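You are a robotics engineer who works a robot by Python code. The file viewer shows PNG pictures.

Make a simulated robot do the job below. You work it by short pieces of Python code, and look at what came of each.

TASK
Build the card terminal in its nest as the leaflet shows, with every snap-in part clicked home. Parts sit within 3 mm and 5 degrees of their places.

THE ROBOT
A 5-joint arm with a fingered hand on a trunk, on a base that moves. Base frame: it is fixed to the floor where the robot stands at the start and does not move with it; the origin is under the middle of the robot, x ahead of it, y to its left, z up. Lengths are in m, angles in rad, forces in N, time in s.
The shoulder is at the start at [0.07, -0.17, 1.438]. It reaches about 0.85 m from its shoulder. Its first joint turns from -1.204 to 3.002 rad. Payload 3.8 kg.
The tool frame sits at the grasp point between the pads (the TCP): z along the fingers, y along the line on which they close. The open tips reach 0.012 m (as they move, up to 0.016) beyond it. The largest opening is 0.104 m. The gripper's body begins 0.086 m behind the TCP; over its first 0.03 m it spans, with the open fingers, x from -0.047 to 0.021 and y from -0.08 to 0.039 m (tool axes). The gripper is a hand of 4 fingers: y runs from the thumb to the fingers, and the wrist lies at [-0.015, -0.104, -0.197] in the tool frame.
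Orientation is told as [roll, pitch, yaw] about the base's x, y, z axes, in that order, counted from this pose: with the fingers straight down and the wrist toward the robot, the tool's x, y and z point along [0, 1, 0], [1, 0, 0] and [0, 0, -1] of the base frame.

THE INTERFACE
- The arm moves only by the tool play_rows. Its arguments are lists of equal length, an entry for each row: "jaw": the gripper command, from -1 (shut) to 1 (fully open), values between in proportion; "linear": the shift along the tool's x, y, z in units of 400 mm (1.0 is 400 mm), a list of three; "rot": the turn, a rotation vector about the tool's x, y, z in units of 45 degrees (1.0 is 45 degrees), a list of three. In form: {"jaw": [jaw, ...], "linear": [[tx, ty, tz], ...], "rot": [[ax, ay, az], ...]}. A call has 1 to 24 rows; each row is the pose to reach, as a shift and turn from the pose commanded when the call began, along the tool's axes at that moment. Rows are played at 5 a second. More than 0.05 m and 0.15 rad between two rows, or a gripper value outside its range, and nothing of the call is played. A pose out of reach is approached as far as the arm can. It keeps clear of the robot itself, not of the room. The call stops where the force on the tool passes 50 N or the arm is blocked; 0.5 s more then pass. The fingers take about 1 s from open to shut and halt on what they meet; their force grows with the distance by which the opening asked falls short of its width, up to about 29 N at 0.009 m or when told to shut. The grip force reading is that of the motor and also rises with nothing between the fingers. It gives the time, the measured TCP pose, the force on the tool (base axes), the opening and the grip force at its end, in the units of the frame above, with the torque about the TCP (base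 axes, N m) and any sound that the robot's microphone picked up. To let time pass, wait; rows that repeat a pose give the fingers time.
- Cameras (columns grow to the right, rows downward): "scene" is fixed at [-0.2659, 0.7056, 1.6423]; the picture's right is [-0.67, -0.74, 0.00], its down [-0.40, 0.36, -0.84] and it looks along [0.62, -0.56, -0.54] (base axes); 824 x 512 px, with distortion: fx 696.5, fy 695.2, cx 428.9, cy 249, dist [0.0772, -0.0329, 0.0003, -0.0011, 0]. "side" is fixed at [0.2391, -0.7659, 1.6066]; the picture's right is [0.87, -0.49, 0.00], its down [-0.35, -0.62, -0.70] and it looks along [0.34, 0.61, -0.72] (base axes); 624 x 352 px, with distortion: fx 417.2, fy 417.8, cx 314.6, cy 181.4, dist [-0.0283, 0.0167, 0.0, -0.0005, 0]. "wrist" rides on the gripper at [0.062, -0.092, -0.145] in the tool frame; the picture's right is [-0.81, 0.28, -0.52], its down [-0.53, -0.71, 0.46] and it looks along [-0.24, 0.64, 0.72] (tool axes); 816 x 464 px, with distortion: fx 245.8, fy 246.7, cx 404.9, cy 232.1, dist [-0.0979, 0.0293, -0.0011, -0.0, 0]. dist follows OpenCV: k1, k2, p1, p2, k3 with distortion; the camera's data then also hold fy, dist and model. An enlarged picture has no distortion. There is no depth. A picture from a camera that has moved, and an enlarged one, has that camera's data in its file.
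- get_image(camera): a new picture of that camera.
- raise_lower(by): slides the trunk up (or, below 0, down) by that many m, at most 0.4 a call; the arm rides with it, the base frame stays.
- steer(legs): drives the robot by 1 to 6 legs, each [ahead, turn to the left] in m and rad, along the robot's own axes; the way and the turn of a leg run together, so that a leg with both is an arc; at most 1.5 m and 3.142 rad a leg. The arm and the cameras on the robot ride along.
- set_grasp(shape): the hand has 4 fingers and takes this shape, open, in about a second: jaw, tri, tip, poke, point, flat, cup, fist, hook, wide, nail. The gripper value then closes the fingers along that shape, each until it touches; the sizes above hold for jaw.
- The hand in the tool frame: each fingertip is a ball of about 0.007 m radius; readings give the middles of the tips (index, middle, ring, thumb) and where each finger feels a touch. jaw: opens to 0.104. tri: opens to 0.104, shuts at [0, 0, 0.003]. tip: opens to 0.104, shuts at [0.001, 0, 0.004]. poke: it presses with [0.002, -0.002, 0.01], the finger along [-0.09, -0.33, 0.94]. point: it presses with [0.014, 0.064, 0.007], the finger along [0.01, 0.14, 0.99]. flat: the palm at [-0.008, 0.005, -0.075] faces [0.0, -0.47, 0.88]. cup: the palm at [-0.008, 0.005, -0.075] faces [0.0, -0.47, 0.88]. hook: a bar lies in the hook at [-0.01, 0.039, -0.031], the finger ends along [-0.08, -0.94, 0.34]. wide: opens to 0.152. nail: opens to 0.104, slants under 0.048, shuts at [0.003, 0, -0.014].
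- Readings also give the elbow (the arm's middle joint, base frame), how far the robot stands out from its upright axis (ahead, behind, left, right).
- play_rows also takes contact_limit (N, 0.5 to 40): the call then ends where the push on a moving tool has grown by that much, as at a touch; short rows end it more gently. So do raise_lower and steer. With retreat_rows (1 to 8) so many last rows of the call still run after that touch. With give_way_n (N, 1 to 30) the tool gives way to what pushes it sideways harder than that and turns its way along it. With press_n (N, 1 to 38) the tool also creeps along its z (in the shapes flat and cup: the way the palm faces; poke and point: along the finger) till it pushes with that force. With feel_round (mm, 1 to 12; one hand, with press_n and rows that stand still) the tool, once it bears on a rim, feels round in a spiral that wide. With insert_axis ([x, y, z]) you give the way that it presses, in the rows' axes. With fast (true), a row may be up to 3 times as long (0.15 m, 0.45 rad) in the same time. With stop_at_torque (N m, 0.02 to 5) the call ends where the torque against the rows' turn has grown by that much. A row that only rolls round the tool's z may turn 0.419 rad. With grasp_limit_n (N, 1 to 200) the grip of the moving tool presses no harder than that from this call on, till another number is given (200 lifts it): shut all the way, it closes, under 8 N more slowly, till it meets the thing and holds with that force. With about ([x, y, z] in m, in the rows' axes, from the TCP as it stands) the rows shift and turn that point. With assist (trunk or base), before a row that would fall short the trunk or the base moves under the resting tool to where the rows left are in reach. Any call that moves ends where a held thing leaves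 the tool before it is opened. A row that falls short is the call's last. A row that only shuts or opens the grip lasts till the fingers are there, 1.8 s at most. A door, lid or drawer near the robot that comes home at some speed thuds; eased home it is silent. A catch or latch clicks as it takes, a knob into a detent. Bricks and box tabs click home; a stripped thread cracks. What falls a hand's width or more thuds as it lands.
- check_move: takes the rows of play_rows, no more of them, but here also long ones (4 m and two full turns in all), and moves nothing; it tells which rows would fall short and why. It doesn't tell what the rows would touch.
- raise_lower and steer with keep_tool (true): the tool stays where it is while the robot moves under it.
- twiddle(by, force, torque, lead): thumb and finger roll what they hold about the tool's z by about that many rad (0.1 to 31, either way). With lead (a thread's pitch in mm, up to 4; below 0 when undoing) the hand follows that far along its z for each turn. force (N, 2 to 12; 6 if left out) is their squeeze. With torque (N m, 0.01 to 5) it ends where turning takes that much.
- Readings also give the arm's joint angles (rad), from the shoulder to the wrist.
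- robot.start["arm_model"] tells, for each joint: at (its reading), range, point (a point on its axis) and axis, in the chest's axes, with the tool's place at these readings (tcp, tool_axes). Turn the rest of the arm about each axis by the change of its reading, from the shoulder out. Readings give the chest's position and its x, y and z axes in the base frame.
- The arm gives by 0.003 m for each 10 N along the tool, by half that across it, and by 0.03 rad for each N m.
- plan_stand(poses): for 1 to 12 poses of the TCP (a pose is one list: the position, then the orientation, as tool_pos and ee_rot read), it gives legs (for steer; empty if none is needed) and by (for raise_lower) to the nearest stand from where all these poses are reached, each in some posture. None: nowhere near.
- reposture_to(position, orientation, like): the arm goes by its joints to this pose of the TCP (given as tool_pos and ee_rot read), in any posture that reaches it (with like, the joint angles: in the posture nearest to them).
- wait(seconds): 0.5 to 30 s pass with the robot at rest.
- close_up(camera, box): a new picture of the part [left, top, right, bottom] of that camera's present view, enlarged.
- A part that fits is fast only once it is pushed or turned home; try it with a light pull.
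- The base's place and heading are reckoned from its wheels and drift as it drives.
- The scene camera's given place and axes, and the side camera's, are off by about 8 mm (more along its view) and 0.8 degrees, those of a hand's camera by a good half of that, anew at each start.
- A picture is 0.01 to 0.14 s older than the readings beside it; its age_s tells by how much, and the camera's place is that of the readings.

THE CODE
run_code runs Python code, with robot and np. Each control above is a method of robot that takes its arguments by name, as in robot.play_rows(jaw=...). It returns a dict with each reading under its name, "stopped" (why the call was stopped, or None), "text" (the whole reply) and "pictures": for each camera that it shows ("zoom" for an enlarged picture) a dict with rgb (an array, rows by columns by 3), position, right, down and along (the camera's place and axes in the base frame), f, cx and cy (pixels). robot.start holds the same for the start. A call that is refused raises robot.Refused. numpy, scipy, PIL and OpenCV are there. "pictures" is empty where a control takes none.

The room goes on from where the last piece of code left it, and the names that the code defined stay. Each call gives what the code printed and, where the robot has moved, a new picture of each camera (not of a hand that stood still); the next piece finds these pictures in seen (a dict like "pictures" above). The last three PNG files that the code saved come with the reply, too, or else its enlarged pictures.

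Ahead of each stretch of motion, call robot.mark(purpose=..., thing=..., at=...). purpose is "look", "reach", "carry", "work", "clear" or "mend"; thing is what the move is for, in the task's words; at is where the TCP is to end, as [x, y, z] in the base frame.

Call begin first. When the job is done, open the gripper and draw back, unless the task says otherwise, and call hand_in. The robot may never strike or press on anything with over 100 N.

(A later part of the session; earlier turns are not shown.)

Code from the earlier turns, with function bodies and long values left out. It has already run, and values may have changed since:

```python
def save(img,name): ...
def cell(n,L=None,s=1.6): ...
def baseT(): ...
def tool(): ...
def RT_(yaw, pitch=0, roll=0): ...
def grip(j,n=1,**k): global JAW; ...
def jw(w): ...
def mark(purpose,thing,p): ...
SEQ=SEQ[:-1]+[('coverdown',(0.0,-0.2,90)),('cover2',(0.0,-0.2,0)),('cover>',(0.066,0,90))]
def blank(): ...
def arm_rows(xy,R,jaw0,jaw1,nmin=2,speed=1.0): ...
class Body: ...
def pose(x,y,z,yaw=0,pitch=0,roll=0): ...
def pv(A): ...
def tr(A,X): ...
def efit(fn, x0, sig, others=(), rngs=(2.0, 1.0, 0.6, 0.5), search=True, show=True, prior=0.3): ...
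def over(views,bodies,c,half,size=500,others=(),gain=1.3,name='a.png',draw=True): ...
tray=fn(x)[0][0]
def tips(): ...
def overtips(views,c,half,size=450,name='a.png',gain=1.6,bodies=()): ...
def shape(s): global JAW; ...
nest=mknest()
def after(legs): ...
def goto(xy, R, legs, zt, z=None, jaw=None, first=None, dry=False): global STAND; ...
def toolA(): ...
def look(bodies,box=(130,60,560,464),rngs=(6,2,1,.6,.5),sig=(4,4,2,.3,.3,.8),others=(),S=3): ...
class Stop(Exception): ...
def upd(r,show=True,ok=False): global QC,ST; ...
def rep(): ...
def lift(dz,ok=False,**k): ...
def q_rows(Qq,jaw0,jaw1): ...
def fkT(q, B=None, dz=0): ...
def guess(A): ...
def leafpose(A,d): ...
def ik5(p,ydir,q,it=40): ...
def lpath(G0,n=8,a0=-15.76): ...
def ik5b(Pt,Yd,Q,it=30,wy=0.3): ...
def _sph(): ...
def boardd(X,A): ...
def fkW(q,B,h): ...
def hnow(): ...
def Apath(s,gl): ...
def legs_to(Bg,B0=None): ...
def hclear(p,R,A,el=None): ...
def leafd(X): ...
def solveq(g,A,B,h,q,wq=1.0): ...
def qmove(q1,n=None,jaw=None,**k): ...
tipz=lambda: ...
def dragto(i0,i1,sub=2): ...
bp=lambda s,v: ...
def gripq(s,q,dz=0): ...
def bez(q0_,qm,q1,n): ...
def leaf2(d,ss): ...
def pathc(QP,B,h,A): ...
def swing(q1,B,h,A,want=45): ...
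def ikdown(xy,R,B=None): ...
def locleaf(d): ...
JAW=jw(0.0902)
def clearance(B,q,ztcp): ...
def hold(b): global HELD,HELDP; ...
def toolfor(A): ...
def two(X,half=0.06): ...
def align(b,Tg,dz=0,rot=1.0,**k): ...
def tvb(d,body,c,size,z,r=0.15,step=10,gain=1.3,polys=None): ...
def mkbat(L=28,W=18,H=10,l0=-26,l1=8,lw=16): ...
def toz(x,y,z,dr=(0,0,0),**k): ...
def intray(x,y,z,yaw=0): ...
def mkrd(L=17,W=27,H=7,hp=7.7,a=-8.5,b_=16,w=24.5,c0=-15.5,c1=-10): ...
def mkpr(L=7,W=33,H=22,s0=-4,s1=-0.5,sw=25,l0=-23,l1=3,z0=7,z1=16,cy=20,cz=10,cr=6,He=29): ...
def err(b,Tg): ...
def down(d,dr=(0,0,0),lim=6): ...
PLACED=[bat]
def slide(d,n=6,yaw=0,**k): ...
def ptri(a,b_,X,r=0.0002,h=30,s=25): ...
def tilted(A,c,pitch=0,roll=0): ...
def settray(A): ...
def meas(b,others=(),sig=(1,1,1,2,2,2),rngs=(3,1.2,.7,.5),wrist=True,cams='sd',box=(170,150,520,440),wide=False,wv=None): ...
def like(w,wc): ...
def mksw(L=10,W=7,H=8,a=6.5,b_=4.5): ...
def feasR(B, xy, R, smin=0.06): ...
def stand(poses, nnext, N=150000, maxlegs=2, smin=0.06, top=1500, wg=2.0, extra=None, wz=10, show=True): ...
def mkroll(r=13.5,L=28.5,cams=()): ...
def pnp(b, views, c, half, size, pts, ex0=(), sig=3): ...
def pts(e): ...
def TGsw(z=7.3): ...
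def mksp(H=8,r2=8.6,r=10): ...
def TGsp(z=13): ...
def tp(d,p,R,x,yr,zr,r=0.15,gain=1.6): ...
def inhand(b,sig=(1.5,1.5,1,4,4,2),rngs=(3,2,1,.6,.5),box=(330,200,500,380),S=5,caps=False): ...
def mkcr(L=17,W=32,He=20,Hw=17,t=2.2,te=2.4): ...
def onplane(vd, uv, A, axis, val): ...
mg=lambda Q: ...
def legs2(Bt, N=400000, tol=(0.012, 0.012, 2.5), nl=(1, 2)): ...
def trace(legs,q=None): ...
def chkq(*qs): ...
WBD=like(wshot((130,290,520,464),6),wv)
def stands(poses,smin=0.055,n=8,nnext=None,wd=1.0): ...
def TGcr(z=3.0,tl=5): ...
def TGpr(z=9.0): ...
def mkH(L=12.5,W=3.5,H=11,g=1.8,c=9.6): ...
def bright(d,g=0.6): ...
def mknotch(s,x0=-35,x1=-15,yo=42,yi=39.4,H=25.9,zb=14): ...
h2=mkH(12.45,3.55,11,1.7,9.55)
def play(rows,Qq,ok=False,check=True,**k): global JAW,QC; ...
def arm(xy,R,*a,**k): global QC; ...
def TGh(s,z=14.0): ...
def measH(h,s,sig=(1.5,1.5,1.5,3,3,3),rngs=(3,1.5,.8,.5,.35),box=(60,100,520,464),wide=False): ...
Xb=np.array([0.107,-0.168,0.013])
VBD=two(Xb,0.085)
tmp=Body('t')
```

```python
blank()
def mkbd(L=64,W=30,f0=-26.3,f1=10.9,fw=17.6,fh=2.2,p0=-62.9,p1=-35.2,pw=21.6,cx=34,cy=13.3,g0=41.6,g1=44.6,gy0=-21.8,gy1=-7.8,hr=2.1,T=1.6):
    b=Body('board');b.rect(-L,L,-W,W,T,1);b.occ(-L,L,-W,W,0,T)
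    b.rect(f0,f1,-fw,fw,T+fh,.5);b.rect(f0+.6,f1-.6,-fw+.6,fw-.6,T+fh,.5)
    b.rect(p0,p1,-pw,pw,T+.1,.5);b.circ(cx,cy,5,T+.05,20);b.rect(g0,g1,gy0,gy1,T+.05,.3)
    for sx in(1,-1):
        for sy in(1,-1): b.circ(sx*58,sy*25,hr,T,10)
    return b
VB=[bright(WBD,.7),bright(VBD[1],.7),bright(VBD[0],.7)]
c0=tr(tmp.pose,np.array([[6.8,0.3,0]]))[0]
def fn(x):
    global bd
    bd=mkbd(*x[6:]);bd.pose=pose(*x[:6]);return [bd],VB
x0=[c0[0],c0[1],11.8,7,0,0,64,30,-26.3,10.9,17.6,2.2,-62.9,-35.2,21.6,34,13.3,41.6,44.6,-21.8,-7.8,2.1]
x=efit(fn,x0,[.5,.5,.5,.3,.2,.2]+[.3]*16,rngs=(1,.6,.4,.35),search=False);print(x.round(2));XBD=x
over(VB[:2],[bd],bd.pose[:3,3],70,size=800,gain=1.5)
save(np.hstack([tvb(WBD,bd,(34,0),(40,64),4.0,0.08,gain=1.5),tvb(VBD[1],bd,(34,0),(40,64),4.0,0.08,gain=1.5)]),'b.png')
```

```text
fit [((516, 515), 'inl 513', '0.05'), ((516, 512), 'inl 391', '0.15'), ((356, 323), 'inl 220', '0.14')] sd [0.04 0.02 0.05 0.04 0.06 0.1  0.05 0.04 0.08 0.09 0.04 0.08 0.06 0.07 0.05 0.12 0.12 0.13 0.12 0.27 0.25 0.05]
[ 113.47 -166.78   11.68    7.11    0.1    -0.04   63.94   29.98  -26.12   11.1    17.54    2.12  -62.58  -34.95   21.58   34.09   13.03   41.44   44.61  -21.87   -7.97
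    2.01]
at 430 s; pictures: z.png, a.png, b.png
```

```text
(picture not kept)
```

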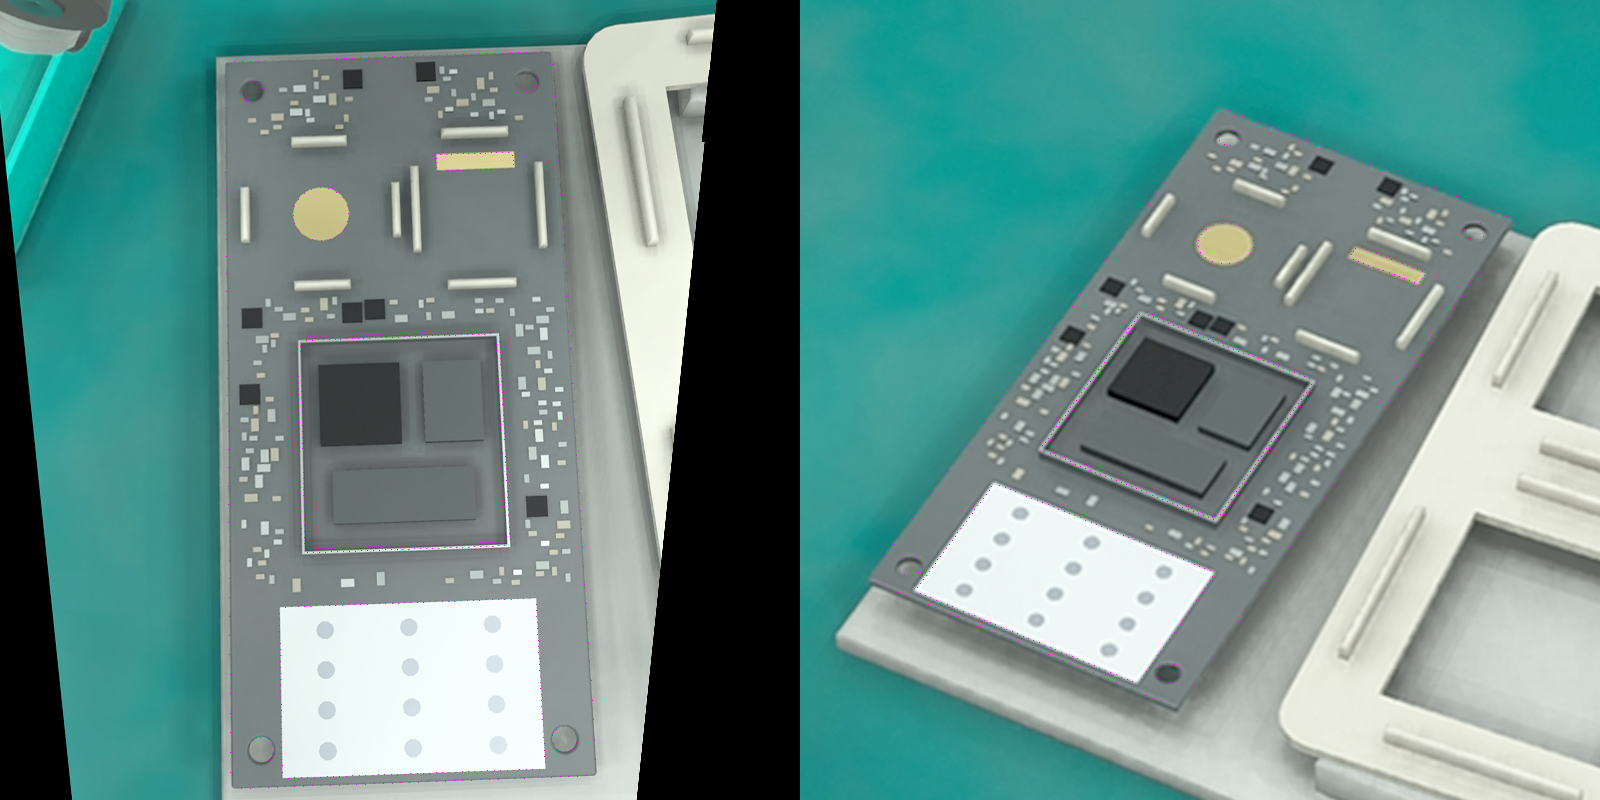

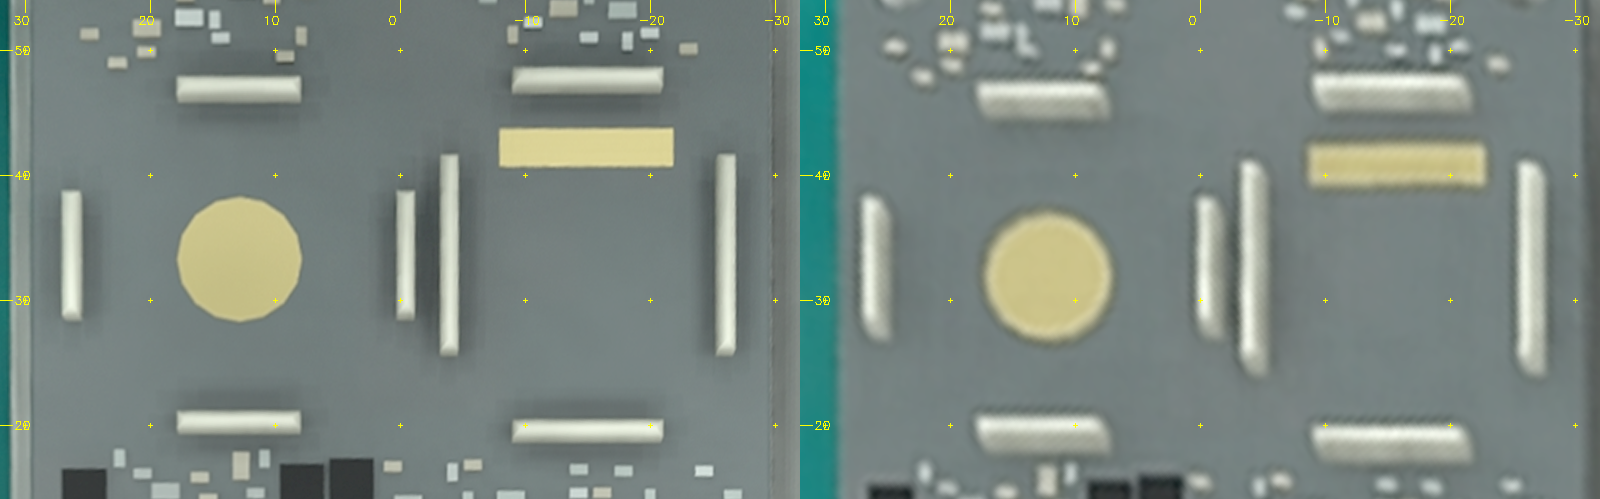

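```python
blank()
gb=tr(bd.pose,np.array([[-6.6,-1.8,0]]))[0];yb=pv(bd.pose)[3];print(gb,baseT())
for xy,R in((gb[:2]/1e3,RT_(yb)),((-0.036,-0.002),RT_(0))): print(feasR(baseT()[None],xy,R,0.02))
S1=stands([(gb[:2]/1e3,RT_(yb)),((-0.036,-0.002),RT_(0))],nnext=20,smin=0.06)
```

```text
[ 107.1469 -169.3855   11.698 ] [-0.5491  0.2396  0.2075]
(array([ True]), array([[-0.9622,  2.1888,  1.2501,  0.2593,  2.2565]]), array([0.093]), array([-0.283]))
(array([ True]), array([[-1.0503,  2.3139,  2.0864, -0.6846,  2.4878]]), array([0.0693]), array([-0.3735]))
262 stands
[-0.54  0.24 12.  ] cost 86.7 s 0.068 [-0.29 -0.37]
[-0.52  0.24  8.  ] cost 88.4 s 0.069 [-0.28 -0.36]
[-0.54  0.24 16.  ] cost 88.5 s 0.063 [-0.32 -0.39]
[-0.56  0.24  8.  ] cost 88.6 s 0.074 [-0.23 -0.36]
[-0.54  0.24  8.  ] cost 88.6 s 0.072 [-0.26 -0.36]
[-0.52  0.24 12.  ] cost 88.6 s 0.064 [-0.32 -0.37]
[-0.56  0.24 12.  ] cost 88.8 s 0.071 [-0.27 -0.37]
[-0.5   0.24  8.  ] cost 88.8 s 0.065 [-0.3  -0.36]
at 430 s; pictures: z.png
```

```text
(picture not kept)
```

```python
blank()
print(chkq(feasR(baseT()[None],(-0.036,-0.002),RT_(0),0.02)[1][0]))
mark('reach','main board',np.r_[gb[:2]/1e3,0.004])
shape('nail')
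rows,zs,Qq=arm_rows(gb[:2]/1e3,RT_(yb),JAW,JAW);print(zs.round(3))
arm(gb[:2]/1e3,RT_(yb),jaw=jw(0.046),zmin=0.062,z=0.028)
wv=look([bd,tray,nest],(60,40,560,464),S=4,sig=(3,3,2,.3,.3,.5),rngs=(6,2,.8,.5),others=PLACED)
fv=two(gb/1e3+[0,0,0.01],0.075)
print(tr(np.linalg.inv(bd.pose),tips()).round(1))
overtips([wv]+fv,gb+[0,0,15],65,size=520,bodies=[bd])
```

```text
every row is in reach
t=430.6 tcp [-23.7 -42.1  65.6] rpy [-1.03 -2.18 89.12] F [-0.2, -0.7, -0.1] w 0.0985 gf 0.0  
[[-0.0005, 0.0592, 0.0022], [-0.0069, -0.0038, -0.0468], [-0.0251, -0.0064, -0.0549], [0.0001, -0.059, 0.0026]]
[0.066 0.066 0.067 0.069 0.07  0.071 0.071 0.071 0.07  0.07  0.068 0.066 0.063 0.06  0.057 0.056]
t=436.3 tcp [ 110.1 -168.8   28.2] rpy [0.11 0.06 7.07] F [-0.1, -0.5, -0.2] w 0.046 gf 0.0  
fit [((663, 627), 'inl 543', '0.05')] sd [0.05 0.03 0.08 0.04 0.07 0.02]
cam moved [ 0.86  1.97 -0.59  0.11  0.13  0.02]
tcp moved by [ 0.86  1.97 -0.59] turn [0.11 0.13 0.02]
[[ 28.5   0.7  30.1]
 [ -7.4  -9.   62.1]
 [ -9.  -25.   70.7]
 [-33.7   0.8  30.6]]
at 436 s; pictures: scene, wrist, side, z.png, a.png
```

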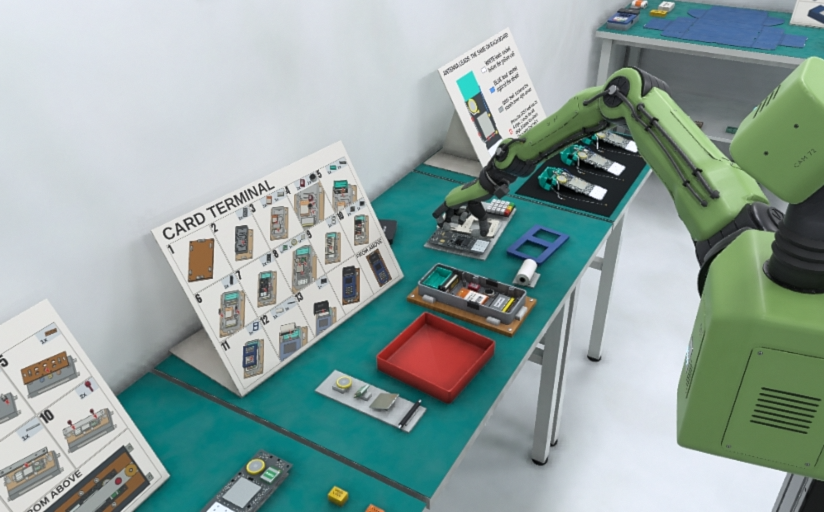

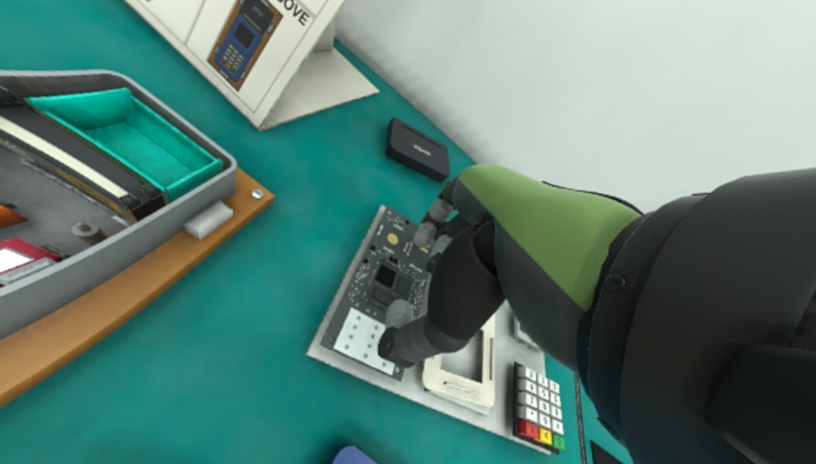

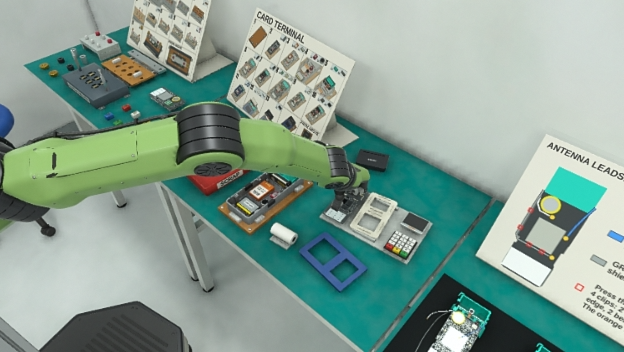

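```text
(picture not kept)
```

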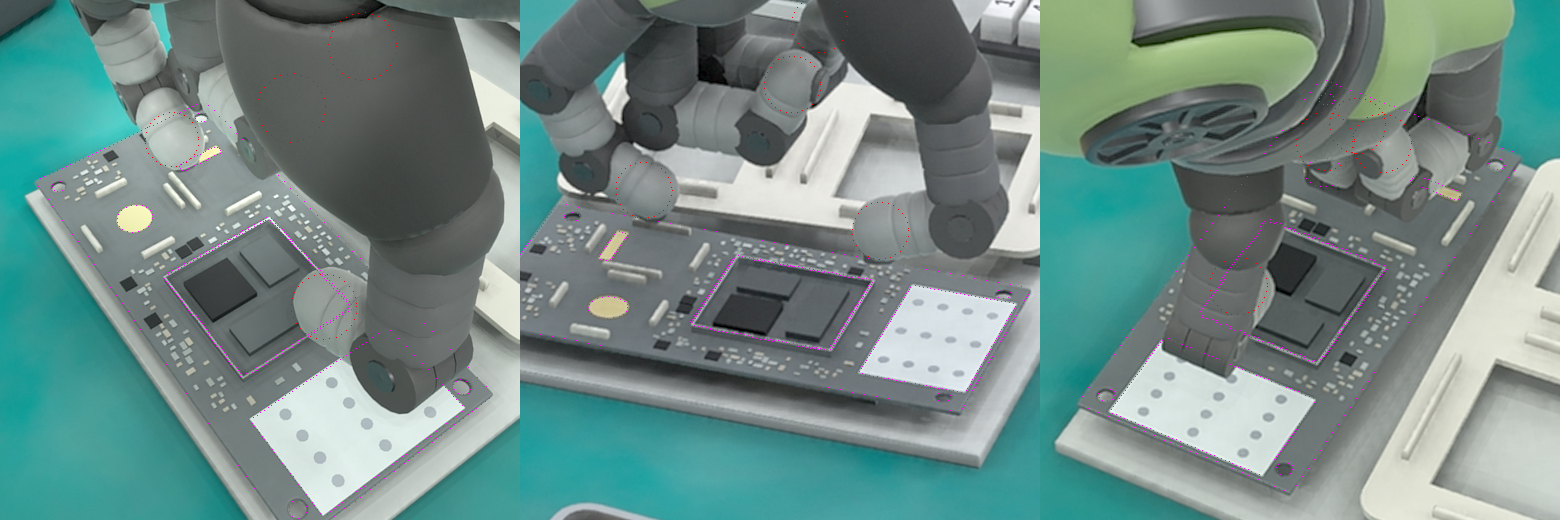

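```python
blank()
import inspect
import glob
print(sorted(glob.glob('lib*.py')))
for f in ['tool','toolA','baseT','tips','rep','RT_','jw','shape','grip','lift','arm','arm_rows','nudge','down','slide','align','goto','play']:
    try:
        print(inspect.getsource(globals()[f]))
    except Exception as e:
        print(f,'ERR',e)
```

```text
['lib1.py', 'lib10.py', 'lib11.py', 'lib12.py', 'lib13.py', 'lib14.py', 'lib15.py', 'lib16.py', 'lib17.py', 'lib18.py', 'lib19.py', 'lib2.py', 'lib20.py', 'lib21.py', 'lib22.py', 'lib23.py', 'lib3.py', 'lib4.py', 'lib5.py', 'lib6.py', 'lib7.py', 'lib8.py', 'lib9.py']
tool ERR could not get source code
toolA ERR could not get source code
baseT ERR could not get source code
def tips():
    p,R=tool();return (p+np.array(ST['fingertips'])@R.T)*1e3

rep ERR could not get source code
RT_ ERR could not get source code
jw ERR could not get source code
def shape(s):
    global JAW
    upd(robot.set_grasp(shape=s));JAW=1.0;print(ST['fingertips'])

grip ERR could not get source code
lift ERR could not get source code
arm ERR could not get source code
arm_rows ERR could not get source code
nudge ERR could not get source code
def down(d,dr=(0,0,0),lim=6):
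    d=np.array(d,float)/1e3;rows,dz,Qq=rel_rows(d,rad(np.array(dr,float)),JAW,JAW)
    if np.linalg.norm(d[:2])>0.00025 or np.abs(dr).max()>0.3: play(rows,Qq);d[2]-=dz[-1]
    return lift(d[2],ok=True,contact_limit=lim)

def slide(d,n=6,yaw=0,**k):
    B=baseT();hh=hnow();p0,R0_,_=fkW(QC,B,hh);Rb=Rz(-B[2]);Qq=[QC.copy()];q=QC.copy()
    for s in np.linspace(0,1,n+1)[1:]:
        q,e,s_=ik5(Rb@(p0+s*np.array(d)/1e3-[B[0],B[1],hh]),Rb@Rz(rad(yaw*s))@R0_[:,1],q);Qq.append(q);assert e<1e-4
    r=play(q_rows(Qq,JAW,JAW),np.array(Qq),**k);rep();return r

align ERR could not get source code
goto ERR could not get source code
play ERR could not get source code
at 436 s; pictures: z.png
```

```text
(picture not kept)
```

```python
blank()
import ast,re
SRC={}
for i in range(1,24):
    s=open(f'lib{i}.py').read()
    try:
        t=ast.parse(s)
    except Exception as e:
        print(i,e);continue
    for n in t.body:
        if isinstance(n,(ast.FunctionDef,ast.ClassDef)):
            SRC[n.name]=(i,ast.get_source_segment(s,n))
print({k:v[0] for k,v in SRC.items()})
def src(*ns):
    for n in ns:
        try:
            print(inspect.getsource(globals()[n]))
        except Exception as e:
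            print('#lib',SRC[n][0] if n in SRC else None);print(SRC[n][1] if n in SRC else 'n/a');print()
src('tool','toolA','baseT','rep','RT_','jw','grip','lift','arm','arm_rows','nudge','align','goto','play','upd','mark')
```

```text
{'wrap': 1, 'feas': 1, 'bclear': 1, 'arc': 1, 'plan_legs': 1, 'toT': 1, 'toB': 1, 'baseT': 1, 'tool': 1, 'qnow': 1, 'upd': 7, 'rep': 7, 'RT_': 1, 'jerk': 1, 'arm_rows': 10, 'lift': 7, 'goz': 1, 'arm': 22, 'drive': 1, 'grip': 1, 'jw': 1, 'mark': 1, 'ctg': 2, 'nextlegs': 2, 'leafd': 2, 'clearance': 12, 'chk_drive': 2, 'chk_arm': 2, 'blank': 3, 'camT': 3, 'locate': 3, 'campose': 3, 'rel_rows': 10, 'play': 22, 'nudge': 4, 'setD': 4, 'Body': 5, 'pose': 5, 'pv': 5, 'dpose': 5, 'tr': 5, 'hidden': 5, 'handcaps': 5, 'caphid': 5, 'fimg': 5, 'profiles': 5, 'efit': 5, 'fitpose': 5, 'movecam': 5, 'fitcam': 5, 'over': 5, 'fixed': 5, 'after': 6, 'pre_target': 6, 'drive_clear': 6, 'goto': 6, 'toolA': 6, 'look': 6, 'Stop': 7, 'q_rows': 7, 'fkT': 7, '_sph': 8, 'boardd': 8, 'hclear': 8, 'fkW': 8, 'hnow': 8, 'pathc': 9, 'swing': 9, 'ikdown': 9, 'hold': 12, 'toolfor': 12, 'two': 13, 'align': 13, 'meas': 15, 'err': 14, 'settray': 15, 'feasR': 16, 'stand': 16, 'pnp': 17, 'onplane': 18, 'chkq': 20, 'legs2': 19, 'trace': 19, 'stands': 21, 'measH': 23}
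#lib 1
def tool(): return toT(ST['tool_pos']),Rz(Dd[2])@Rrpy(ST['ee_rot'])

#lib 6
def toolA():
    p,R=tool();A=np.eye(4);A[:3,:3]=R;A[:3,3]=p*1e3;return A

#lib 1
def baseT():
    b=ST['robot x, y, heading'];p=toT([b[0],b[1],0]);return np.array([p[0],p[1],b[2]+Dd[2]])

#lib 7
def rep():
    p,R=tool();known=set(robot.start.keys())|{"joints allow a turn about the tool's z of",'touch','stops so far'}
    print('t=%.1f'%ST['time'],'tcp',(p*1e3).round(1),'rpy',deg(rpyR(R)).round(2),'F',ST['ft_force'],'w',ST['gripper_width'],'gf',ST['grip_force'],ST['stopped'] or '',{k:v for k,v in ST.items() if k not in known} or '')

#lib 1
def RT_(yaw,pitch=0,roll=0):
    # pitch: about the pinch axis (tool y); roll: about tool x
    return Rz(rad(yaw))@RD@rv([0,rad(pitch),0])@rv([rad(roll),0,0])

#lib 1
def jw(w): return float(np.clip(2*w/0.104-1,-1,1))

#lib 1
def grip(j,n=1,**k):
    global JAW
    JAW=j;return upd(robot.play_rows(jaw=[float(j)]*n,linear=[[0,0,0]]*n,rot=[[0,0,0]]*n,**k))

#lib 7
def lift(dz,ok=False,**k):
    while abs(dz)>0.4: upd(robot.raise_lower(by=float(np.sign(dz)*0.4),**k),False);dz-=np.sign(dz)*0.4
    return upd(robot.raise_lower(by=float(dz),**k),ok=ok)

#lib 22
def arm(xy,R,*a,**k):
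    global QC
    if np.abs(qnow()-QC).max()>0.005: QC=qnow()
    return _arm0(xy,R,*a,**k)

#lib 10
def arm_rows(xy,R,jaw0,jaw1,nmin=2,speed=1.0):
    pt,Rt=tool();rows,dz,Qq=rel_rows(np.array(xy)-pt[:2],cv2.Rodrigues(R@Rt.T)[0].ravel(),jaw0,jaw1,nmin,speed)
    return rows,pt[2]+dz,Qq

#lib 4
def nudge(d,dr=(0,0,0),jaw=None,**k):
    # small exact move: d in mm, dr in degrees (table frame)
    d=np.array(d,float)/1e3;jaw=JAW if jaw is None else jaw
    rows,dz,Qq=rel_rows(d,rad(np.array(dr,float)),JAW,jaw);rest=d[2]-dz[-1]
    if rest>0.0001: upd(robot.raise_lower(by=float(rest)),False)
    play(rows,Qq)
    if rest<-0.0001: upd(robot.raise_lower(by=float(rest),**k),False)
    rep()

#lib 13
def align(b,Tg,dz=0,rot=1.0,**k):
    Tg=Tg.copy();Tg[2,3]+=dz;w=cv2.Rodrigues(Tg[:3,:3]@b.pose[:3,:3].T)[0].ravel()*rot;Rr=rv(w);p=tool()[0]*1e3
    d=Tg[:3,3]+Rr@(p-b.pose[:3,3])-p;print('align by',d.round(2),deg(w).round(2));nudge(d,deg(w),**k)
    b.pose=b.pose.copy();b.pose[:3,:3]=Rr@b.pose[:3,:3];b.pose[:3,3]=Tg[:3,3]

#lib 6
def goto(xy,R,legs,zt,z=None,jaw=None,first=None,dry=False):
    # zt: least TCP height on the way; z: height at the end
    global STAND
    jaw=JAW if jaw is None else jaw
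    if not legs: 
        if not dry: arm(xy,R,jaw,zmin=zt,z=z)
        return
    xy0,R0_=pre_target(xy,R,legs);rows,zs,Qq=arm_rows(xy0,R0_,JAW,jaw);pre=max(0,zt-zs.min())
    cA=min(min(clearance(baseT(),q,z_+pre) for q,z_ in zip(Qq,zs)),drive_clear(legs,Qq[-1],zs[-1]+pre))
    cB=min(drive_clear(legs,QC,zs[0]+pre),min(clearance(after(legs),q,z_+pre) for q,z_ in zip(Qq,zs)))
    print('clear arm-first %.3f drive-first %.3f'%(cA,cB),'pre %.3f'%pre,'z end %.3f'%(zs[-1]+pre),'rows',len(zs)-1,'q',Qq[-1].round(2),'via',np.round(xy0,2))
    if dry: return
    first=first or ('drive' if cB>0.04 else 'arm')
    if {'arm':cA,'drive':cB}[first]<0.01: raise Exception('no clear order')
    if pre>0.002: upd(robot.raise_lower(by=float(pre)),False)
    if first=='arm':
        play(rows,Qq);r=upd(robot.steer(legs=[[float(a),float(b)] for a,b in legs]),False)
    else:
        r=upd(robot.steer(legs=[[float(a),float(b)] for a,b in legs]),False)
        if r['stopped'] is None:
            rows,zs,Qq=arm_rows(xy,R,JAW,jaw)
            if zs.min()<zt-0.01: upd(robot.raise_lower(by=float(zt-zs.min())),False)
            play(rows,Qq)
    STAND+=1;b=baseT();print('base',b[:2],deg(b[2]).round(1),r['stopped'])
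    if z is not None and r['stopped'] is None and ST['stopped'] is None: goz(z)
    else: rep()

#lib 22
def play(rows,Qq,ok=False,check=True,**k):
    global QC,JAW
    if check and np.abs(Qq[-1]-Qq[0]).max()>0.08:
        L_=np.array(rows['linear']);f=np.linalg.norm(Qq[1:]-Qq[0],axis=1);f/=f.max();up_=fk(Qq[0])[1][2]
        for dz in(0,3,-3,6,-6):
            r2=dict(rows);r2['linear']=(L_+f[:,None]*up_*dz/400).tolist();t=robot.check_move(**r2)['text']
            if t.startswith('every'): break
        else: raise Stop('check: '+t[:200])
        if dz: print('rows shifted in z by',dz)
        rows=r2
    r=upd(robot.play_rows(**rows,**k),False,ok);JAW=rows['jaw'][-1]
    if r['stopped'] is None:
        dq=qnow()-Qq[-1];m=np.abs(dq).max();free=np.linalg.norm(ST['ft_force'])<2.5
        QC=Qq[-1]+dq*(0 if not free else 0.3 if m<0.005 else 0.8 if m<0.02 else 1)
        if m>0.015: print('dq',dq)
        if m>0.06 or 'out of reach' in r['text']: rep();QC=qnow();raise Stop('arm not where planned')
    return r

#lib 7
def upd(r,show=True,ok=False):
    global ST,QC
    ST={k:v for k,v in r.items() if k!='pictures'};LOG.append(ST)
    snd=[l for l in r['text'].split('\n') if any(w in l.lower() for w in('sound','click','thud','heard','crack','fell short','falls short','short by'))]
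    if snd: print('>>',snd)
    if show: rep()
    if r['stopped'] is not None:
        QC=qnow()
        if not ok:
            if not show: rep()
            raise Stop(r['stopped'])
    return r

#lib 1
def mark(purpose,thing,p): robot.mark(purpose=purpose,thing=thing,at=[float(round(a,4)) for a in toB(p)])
at 436 s; pictures: z.png
```

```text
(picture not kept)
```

```python
blank()
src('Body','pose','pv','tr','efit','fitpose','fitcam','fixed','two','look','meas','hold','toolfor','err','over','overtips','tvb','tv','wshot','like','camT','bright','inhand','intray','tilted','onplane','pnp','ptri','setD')
```

```text
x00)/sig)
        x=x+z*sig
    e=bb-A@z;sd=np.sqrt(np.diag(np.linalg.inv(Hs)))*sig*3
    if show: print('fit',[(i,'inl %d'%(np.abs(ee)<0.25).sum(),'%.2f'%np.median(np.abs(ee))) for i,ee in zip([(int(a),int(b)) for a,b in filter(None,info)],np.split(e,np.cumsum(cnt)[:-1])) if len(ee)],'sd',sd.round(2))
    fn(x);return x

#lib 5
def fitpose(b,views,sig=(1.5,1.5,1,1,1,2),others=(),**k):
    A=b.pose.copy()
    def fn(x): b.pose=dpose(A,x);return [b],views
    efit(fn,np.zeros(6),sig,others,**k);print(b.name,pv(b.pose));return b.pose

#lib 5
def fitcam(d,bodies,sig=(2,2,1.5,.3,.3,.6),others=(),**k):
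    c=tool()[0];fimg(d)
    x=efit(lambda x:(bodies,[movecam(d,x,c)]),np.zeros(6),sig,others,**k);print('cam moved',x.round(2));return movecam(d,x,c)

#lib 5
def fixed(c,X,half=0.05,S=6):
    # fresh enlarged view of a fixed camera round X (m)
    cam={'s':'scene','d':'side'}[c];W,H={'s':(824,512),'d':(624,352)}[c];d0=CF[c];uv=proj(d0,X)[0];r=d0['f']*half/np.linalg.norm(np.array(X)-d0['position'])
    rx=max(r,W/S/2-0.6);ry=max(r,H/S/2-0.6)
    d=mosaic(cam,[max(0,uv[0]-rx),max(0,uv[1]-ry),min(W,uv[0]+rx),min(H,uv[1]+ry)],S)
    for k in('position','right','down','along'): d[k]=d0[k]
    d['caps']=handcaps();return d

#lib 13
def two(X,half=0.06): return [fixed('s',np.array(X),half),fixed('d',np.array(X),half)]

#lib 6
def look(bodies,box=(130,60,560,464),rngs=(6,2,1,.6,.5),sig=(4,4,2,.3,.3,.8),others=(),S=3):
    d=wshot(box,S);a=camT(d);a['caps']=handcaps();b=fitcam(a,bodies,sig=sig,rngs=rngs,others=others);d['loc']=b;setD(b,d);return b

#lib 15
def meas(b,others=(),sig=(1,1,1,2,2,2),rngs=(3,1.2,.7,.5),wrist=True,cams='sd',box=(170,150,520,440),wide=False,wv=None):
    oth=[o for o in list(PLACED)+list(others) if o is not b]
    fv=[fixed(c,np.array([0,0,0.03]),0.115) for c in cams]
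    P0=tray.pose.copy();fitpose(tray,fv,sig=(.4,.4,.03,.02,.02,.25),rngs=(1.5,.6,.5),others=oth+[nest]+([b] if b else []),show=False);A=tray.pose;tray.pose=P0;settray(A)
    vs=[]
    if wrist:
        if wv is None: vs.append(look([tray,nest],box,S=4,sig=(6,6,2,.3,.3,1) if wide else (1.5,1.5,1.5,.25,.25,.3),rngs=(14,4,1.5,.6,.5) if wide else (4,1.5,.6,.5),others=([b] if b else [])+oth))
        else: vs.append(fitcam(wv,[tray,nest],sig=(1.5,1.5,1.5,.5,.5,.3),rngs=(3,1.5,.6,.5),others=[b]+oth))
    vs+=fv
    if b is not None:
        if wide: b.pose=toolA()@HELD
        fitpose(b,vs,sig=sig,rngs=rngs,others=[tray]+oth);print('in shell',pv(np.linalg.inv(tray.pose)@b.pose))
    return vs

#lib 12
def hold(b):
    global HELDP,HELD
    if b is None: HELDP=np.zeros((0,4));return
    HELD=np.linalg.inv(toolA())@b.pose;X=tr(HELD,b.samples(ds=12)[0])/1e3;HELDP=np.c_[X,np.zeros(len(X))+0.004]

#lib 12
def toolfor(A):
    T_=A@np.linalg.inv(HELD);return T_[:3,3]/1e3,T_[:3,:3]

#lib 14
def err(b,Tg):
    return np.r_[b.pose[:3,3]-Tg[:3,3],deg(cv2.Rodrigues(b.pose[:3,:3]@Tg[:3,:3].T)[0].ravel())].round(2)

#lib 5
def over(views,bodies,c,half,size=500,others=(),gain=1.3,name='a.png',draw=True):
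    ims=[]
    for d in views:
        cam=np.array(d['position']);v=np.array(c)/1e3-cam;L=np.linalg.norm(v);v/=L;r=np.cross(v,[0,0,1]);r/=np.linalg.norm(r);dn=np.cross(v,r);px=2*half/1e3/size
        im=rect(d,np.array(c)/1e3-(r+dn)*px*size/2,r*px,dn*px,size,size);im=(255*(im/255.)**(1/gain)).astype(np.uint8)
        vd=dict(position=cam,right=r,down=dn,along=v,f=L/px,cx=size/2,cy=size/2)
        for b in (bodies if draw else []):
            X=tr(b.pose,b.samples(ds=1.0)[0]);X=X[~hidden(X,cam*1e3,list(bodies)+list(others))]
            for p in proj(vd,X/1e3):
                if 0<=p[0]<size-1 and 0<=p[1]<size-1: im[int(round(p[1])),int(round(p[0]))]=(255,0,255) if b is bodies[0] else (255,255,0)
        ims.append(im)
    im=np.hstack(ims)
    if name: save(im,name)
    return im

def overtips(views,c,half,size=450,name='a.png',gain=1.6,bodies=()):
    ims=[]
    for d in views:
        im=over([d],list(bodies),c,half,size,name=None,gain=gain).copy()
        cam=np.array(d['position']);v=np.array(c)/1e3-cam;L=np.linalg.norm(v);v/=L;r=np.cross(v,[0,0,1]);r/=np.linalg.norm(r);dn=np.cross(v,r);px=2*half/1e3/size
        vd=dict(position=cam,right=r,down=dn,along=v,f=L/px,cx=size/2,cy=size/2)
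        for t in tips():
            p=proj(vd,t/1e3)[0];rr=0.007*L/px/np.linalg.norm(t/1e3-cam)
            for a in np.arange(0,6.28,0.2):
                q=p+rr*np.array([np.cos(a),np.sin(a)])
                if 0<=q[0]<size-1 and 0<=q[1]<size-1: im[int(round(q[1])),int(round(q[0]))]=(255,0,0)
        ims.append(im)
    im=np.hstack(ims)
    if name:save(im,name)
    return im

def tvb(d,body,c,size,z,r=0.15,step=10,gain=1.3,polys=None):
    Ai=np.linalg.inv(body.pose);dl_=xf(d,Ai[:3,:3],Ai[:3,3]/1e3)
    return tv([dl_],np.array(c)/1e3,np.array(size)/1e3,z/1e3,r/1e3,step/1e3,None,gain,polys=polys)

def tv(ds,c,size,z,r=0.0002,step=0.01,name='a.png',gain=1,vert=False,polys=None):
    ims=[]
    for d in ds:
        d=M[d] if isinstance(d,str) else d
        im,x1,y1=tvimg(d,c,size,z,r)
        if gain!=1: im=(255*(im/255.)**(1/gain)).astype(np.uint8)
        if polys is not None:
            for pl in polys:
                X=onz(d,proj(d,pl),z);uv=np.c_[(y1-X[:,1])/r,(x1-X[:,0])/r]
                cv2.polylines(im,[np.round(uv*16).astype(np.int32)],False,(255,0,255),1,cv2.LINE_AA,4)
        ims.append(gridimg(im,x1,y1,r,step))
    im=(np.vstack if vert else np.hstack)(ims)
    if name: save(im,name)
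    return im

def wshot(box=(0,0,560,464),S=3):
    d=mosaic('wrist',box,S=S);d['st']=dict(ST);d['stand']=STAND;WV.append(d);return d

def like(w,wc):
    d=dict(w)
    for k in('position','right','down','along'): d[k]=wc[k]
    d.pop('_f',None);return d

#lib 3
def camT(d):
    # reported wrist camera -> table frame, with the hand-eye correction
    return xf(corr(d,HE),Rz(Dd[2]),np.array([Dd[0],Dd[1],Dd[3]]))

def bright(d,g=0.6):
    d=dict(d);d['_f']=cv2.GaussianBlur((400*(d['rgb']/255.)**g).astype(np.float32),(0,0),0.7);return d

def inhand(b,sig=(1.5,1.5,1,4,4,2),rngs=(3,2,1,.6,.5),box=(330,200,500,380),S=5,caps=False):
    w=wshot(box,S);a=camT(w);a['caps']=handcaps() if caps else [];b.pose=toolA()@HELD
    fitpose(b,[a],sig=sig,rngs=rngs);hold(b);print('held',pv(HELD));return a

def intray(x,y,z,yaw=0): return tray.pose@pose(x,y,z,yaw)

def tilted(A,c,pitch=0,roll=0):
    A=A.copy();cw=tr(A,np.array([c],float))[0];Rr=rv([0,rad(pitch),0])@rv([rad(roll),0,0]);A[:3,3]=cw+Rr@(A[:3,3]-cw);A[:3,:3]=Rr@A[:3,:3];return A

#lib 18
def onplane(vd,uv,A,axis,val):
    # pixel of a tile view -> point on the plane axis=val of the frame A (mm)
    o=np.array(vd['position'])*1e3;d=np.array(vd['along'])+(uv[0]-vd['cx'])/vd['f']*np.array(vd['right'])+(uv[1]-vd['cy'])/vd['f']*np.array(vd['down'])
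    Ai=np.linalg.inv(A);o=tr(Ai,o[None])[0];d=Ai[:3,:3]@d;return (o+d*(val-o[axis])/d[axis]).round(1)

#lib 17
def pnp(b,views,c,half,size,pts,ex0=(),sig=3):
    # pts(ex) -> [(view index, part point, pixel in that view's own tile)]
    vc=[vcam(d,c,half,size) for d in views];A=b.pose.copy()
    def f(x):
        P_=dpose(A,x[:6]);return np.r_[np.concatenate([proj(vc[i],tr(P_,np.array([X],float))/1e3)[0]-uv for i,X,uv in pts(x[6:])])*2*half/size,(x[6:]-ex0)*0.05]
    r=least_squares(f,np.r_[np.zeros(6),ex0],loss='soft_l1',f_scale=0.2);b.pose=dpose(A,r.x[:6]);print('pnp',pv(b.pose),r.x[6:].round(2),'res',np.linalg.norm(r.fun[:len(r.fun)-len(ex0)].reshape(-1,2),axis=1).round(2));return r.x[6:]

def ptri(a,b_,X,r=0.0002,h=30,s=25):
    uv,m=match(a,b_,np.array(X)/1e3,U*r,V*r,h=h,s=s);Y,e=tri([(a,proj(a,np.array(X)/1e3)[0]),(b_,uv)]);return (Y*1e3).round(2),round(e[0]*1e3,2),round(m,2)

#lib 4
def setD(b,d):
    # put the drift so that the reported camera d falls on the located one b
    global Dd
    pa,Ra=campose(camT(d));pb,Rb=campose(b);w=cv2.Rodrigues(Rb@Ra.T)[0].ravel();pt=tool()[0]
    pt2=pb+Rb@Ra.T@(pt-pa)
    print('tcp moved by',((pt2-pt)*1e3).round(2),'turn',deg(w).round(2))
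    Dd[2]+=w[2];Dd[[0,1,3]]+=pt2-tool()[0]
at 436 s; pictures: z.png
```

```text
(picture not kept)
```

```python
blank()
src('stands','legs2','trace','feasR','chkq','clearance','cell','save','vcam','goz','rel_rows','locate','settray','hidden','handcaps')
print(SEQ)
```

```text
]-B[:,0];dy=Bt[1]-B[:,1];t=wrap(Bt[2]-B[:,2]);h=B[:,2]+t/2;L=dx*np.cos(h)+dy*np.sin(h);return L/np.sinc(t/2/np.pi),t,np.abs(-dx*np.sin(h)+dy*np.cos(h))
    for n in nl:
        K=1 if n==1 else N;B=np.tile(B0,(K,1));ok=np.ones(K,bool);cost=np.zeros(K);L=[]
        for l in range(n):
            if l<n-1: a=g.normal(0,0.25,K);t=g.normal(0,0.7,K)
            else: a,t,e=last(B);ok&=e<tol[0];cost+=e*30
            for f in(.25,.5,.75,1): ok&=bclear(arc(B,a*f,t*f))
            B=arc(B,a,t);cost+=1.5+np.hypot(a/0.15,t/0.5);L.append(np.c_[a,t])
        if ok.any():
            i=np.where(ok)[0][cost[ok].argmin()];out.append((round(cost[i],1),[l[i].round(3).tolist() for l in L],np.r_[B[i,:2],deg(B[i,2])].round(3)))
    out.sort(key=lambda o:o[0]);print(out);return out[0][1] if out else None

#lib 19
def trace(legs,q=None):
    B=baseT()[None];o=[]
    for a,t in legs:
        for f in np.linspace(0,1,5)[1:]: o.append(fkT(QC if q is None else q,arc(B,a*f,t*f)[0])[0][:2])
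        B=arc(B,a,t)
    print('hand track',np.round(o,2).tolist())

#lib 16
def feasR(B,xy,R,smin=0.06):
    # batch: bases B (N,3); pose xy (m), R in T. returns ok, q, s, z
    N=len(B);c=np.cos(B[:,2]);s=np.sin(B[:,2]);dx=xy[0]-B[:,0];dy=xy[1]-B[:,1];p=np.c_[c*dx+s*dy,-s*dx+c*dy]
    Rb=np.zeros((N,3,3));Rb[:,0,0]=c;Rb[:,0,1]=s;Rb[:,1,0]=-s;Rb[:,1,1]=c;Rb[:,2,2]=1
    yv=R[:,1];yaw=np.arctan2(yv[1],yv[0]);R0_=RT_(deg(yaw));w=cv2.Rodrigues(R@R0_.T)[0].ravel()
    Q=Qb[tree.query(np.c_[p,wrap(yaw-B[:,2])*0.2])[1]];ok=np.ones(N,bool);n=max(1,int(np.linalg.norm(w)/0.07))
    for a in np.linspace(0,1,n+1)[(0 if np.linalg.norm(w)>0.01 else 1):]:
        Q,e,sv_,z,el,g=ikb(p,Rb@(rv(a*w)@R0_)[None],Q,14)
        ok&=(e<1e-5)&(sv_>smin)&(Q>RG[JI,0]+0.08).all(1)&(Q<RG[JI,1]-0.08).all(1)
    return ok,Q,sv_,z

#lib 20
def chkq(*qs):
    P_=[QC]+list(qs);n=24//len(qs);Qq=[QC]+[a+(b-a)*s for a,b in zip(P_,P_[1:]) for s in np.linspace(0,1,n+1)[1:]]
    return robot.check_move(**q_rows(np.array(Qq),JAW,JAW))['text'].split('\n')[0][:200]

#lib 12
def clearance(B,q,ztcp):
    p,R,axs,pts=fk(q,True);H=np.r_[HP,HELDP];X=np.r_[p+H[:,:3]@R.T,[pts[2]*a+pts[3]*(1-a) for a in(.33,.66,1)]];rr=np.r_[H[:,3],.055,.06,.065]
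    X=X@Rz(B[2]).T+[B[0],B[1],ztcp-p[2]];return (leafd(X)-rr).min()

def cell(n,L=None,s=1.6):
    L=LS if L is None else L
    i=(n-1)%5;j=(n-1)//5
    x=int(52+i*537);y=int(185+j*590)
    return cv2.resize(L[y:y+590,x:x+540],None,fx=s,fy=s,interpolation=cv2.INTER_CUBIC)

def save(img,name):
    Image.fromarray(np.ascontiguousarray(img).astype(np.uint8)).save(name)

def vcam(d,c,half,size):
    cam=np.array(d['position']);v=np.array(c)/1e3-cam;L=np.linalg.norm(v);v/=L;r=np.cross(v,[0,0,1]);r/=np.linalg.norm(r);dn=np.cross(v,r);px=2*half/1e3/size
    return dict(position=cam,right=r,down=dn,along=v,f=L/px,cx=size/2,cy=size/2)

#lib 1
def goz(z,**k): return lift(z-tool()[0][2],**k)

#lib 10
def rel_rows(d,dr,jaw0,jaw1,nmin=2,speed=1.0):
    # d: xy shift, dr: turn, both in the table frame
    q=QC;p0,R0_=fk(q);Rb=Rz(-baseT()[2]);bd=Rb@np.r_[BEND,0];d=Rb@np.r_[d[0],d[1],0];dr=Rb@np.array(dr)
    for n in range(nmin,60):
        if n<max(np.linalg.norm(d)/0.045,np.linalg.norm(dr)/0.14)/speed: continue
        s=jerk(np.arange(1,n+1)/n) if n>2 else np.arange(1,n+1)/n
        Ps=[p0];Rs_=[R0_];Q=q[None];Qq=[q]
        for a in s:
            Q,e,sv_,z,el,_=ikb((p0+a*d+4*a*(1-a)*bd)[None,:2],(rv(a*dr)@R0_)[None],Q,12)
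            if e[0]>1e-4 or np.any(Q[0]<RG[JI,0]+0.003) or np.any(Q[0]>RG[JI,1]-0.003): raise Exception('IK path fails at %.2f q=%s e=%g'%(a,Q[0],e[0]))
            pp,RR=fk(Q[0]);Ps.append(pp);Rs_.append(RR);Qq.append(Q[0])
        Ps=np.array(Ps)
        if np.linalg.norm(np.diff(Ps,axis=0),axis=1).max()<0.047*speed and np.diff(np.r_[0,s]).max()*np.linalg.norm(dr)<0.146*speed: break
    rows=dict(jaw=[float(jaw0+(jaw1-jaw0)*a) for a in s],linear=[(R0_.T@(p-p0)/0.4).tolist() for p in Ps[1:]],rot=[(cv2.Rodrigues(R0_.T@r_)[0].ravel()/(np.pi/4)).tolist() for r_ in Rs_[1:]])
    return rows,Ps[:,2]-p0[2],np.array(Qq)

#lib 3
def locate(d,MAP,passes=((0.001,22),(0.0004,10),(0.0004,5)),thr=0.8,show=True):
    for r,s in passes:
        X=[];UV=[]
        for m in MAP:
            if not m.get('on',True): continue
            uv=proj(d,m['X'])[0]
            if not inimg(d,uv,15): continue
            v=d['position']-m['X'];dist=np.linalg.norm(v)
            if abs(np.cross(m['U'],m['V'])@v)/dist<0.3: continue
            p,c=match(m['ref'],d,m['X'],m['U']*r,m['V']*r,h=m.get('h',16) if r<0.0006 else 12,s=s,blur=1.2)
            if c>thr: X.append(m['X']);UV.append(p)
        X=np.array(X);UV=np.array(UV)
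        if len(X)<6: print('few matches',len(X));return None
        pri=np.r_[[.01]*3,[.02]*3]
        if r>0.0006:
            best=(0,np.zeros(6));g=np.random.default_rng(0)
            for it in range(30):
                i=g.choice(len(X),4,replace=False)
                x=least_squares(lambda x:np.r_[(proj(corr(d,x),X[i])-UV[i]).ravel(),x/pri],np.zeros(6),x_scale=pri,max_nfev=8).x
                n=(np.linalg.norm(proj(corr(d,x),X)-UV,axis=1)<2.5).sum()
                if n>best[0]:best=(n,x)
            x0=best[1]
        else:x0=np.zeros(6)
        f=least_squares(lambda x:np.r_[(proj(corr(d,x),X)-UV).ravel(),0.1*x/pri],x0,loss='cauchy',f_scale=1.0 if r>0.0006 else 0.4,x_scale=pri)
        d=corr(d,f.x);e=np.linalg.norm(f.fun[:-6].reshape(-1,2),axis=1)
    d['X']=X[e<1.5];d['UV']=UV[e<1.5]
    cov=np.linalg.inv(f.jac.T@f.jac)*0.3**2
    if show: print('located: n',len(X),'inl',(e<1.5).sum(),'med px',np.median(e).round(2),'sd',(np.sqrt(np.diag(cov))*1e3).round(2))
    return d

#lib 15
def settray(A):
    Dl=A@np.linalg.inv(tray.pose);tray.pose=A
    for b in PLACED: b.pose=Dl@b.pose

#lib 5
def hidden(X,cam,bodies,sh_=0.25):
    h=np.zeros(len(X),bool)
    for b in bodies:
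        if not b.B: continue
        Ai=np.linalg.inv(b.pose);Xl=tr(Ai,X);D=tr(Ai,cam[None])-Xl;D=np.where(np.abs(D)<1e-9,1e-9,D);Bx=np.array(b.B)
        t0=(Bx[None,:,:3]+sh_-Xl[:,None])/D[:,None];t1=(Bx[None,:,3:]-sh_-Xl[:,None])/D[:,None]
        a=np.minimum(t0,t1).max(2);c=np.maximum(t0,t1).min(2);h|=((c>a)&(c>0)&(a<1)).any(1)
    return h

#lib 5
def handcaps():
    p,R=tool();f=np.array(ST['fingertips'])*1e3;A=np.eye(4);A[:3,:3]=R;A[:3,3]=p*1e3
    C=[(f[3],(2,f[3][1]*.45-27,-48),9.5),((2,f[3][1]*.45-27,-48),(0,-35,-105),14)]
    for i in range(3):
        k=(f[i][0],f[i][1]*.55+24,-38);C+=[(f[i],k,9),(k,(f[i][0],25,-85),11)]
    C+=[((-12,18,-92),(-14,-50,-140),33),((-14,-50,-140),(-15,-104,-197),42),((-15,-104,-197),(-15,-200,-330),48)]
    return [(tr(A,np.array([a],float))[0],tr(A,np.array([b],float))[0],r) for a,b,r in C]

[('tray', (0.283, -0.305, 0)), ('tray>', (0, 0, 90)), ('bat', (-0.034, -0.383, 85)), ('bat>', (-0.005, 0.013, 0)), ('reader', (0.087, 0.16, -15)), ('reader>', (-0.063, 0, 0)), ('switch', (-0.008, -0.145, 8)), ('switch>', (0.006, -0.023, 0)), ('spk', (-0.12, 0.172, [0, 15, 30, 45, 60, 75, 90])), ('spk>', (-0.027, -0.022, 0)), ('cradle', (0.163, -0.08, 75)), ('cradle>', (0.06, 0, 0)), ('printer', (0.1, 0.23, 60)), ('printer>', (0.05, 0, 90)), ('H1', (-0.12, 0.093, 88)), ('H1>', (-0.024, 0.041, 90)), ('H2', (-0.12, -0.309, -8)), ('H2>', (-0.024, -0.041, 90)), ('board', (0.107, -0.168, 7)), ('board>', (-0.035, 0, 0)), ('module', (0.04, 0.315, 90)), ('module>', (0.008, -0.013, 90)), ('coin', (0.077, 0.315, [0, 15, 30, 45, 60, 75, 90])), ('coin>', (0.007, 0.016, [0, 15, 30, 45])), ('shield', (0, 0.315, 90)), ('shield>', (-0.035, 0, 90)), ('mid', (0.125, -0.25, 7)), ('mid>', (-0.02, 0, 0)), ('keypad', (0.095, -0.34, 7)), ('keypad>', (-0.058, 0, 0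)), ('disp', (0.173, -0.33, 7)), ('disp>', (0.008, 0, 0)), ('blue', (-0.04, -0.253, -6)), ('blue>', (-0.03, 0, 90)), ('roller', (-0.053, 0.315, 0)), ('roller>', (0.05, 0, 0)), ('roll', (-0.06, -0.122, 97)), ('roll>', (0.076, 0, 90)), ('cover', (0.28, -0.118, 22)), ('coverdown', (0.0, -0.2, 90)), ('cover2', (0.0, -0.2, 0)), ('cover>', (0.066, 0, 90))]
at 436 s; pictures: z.png
```

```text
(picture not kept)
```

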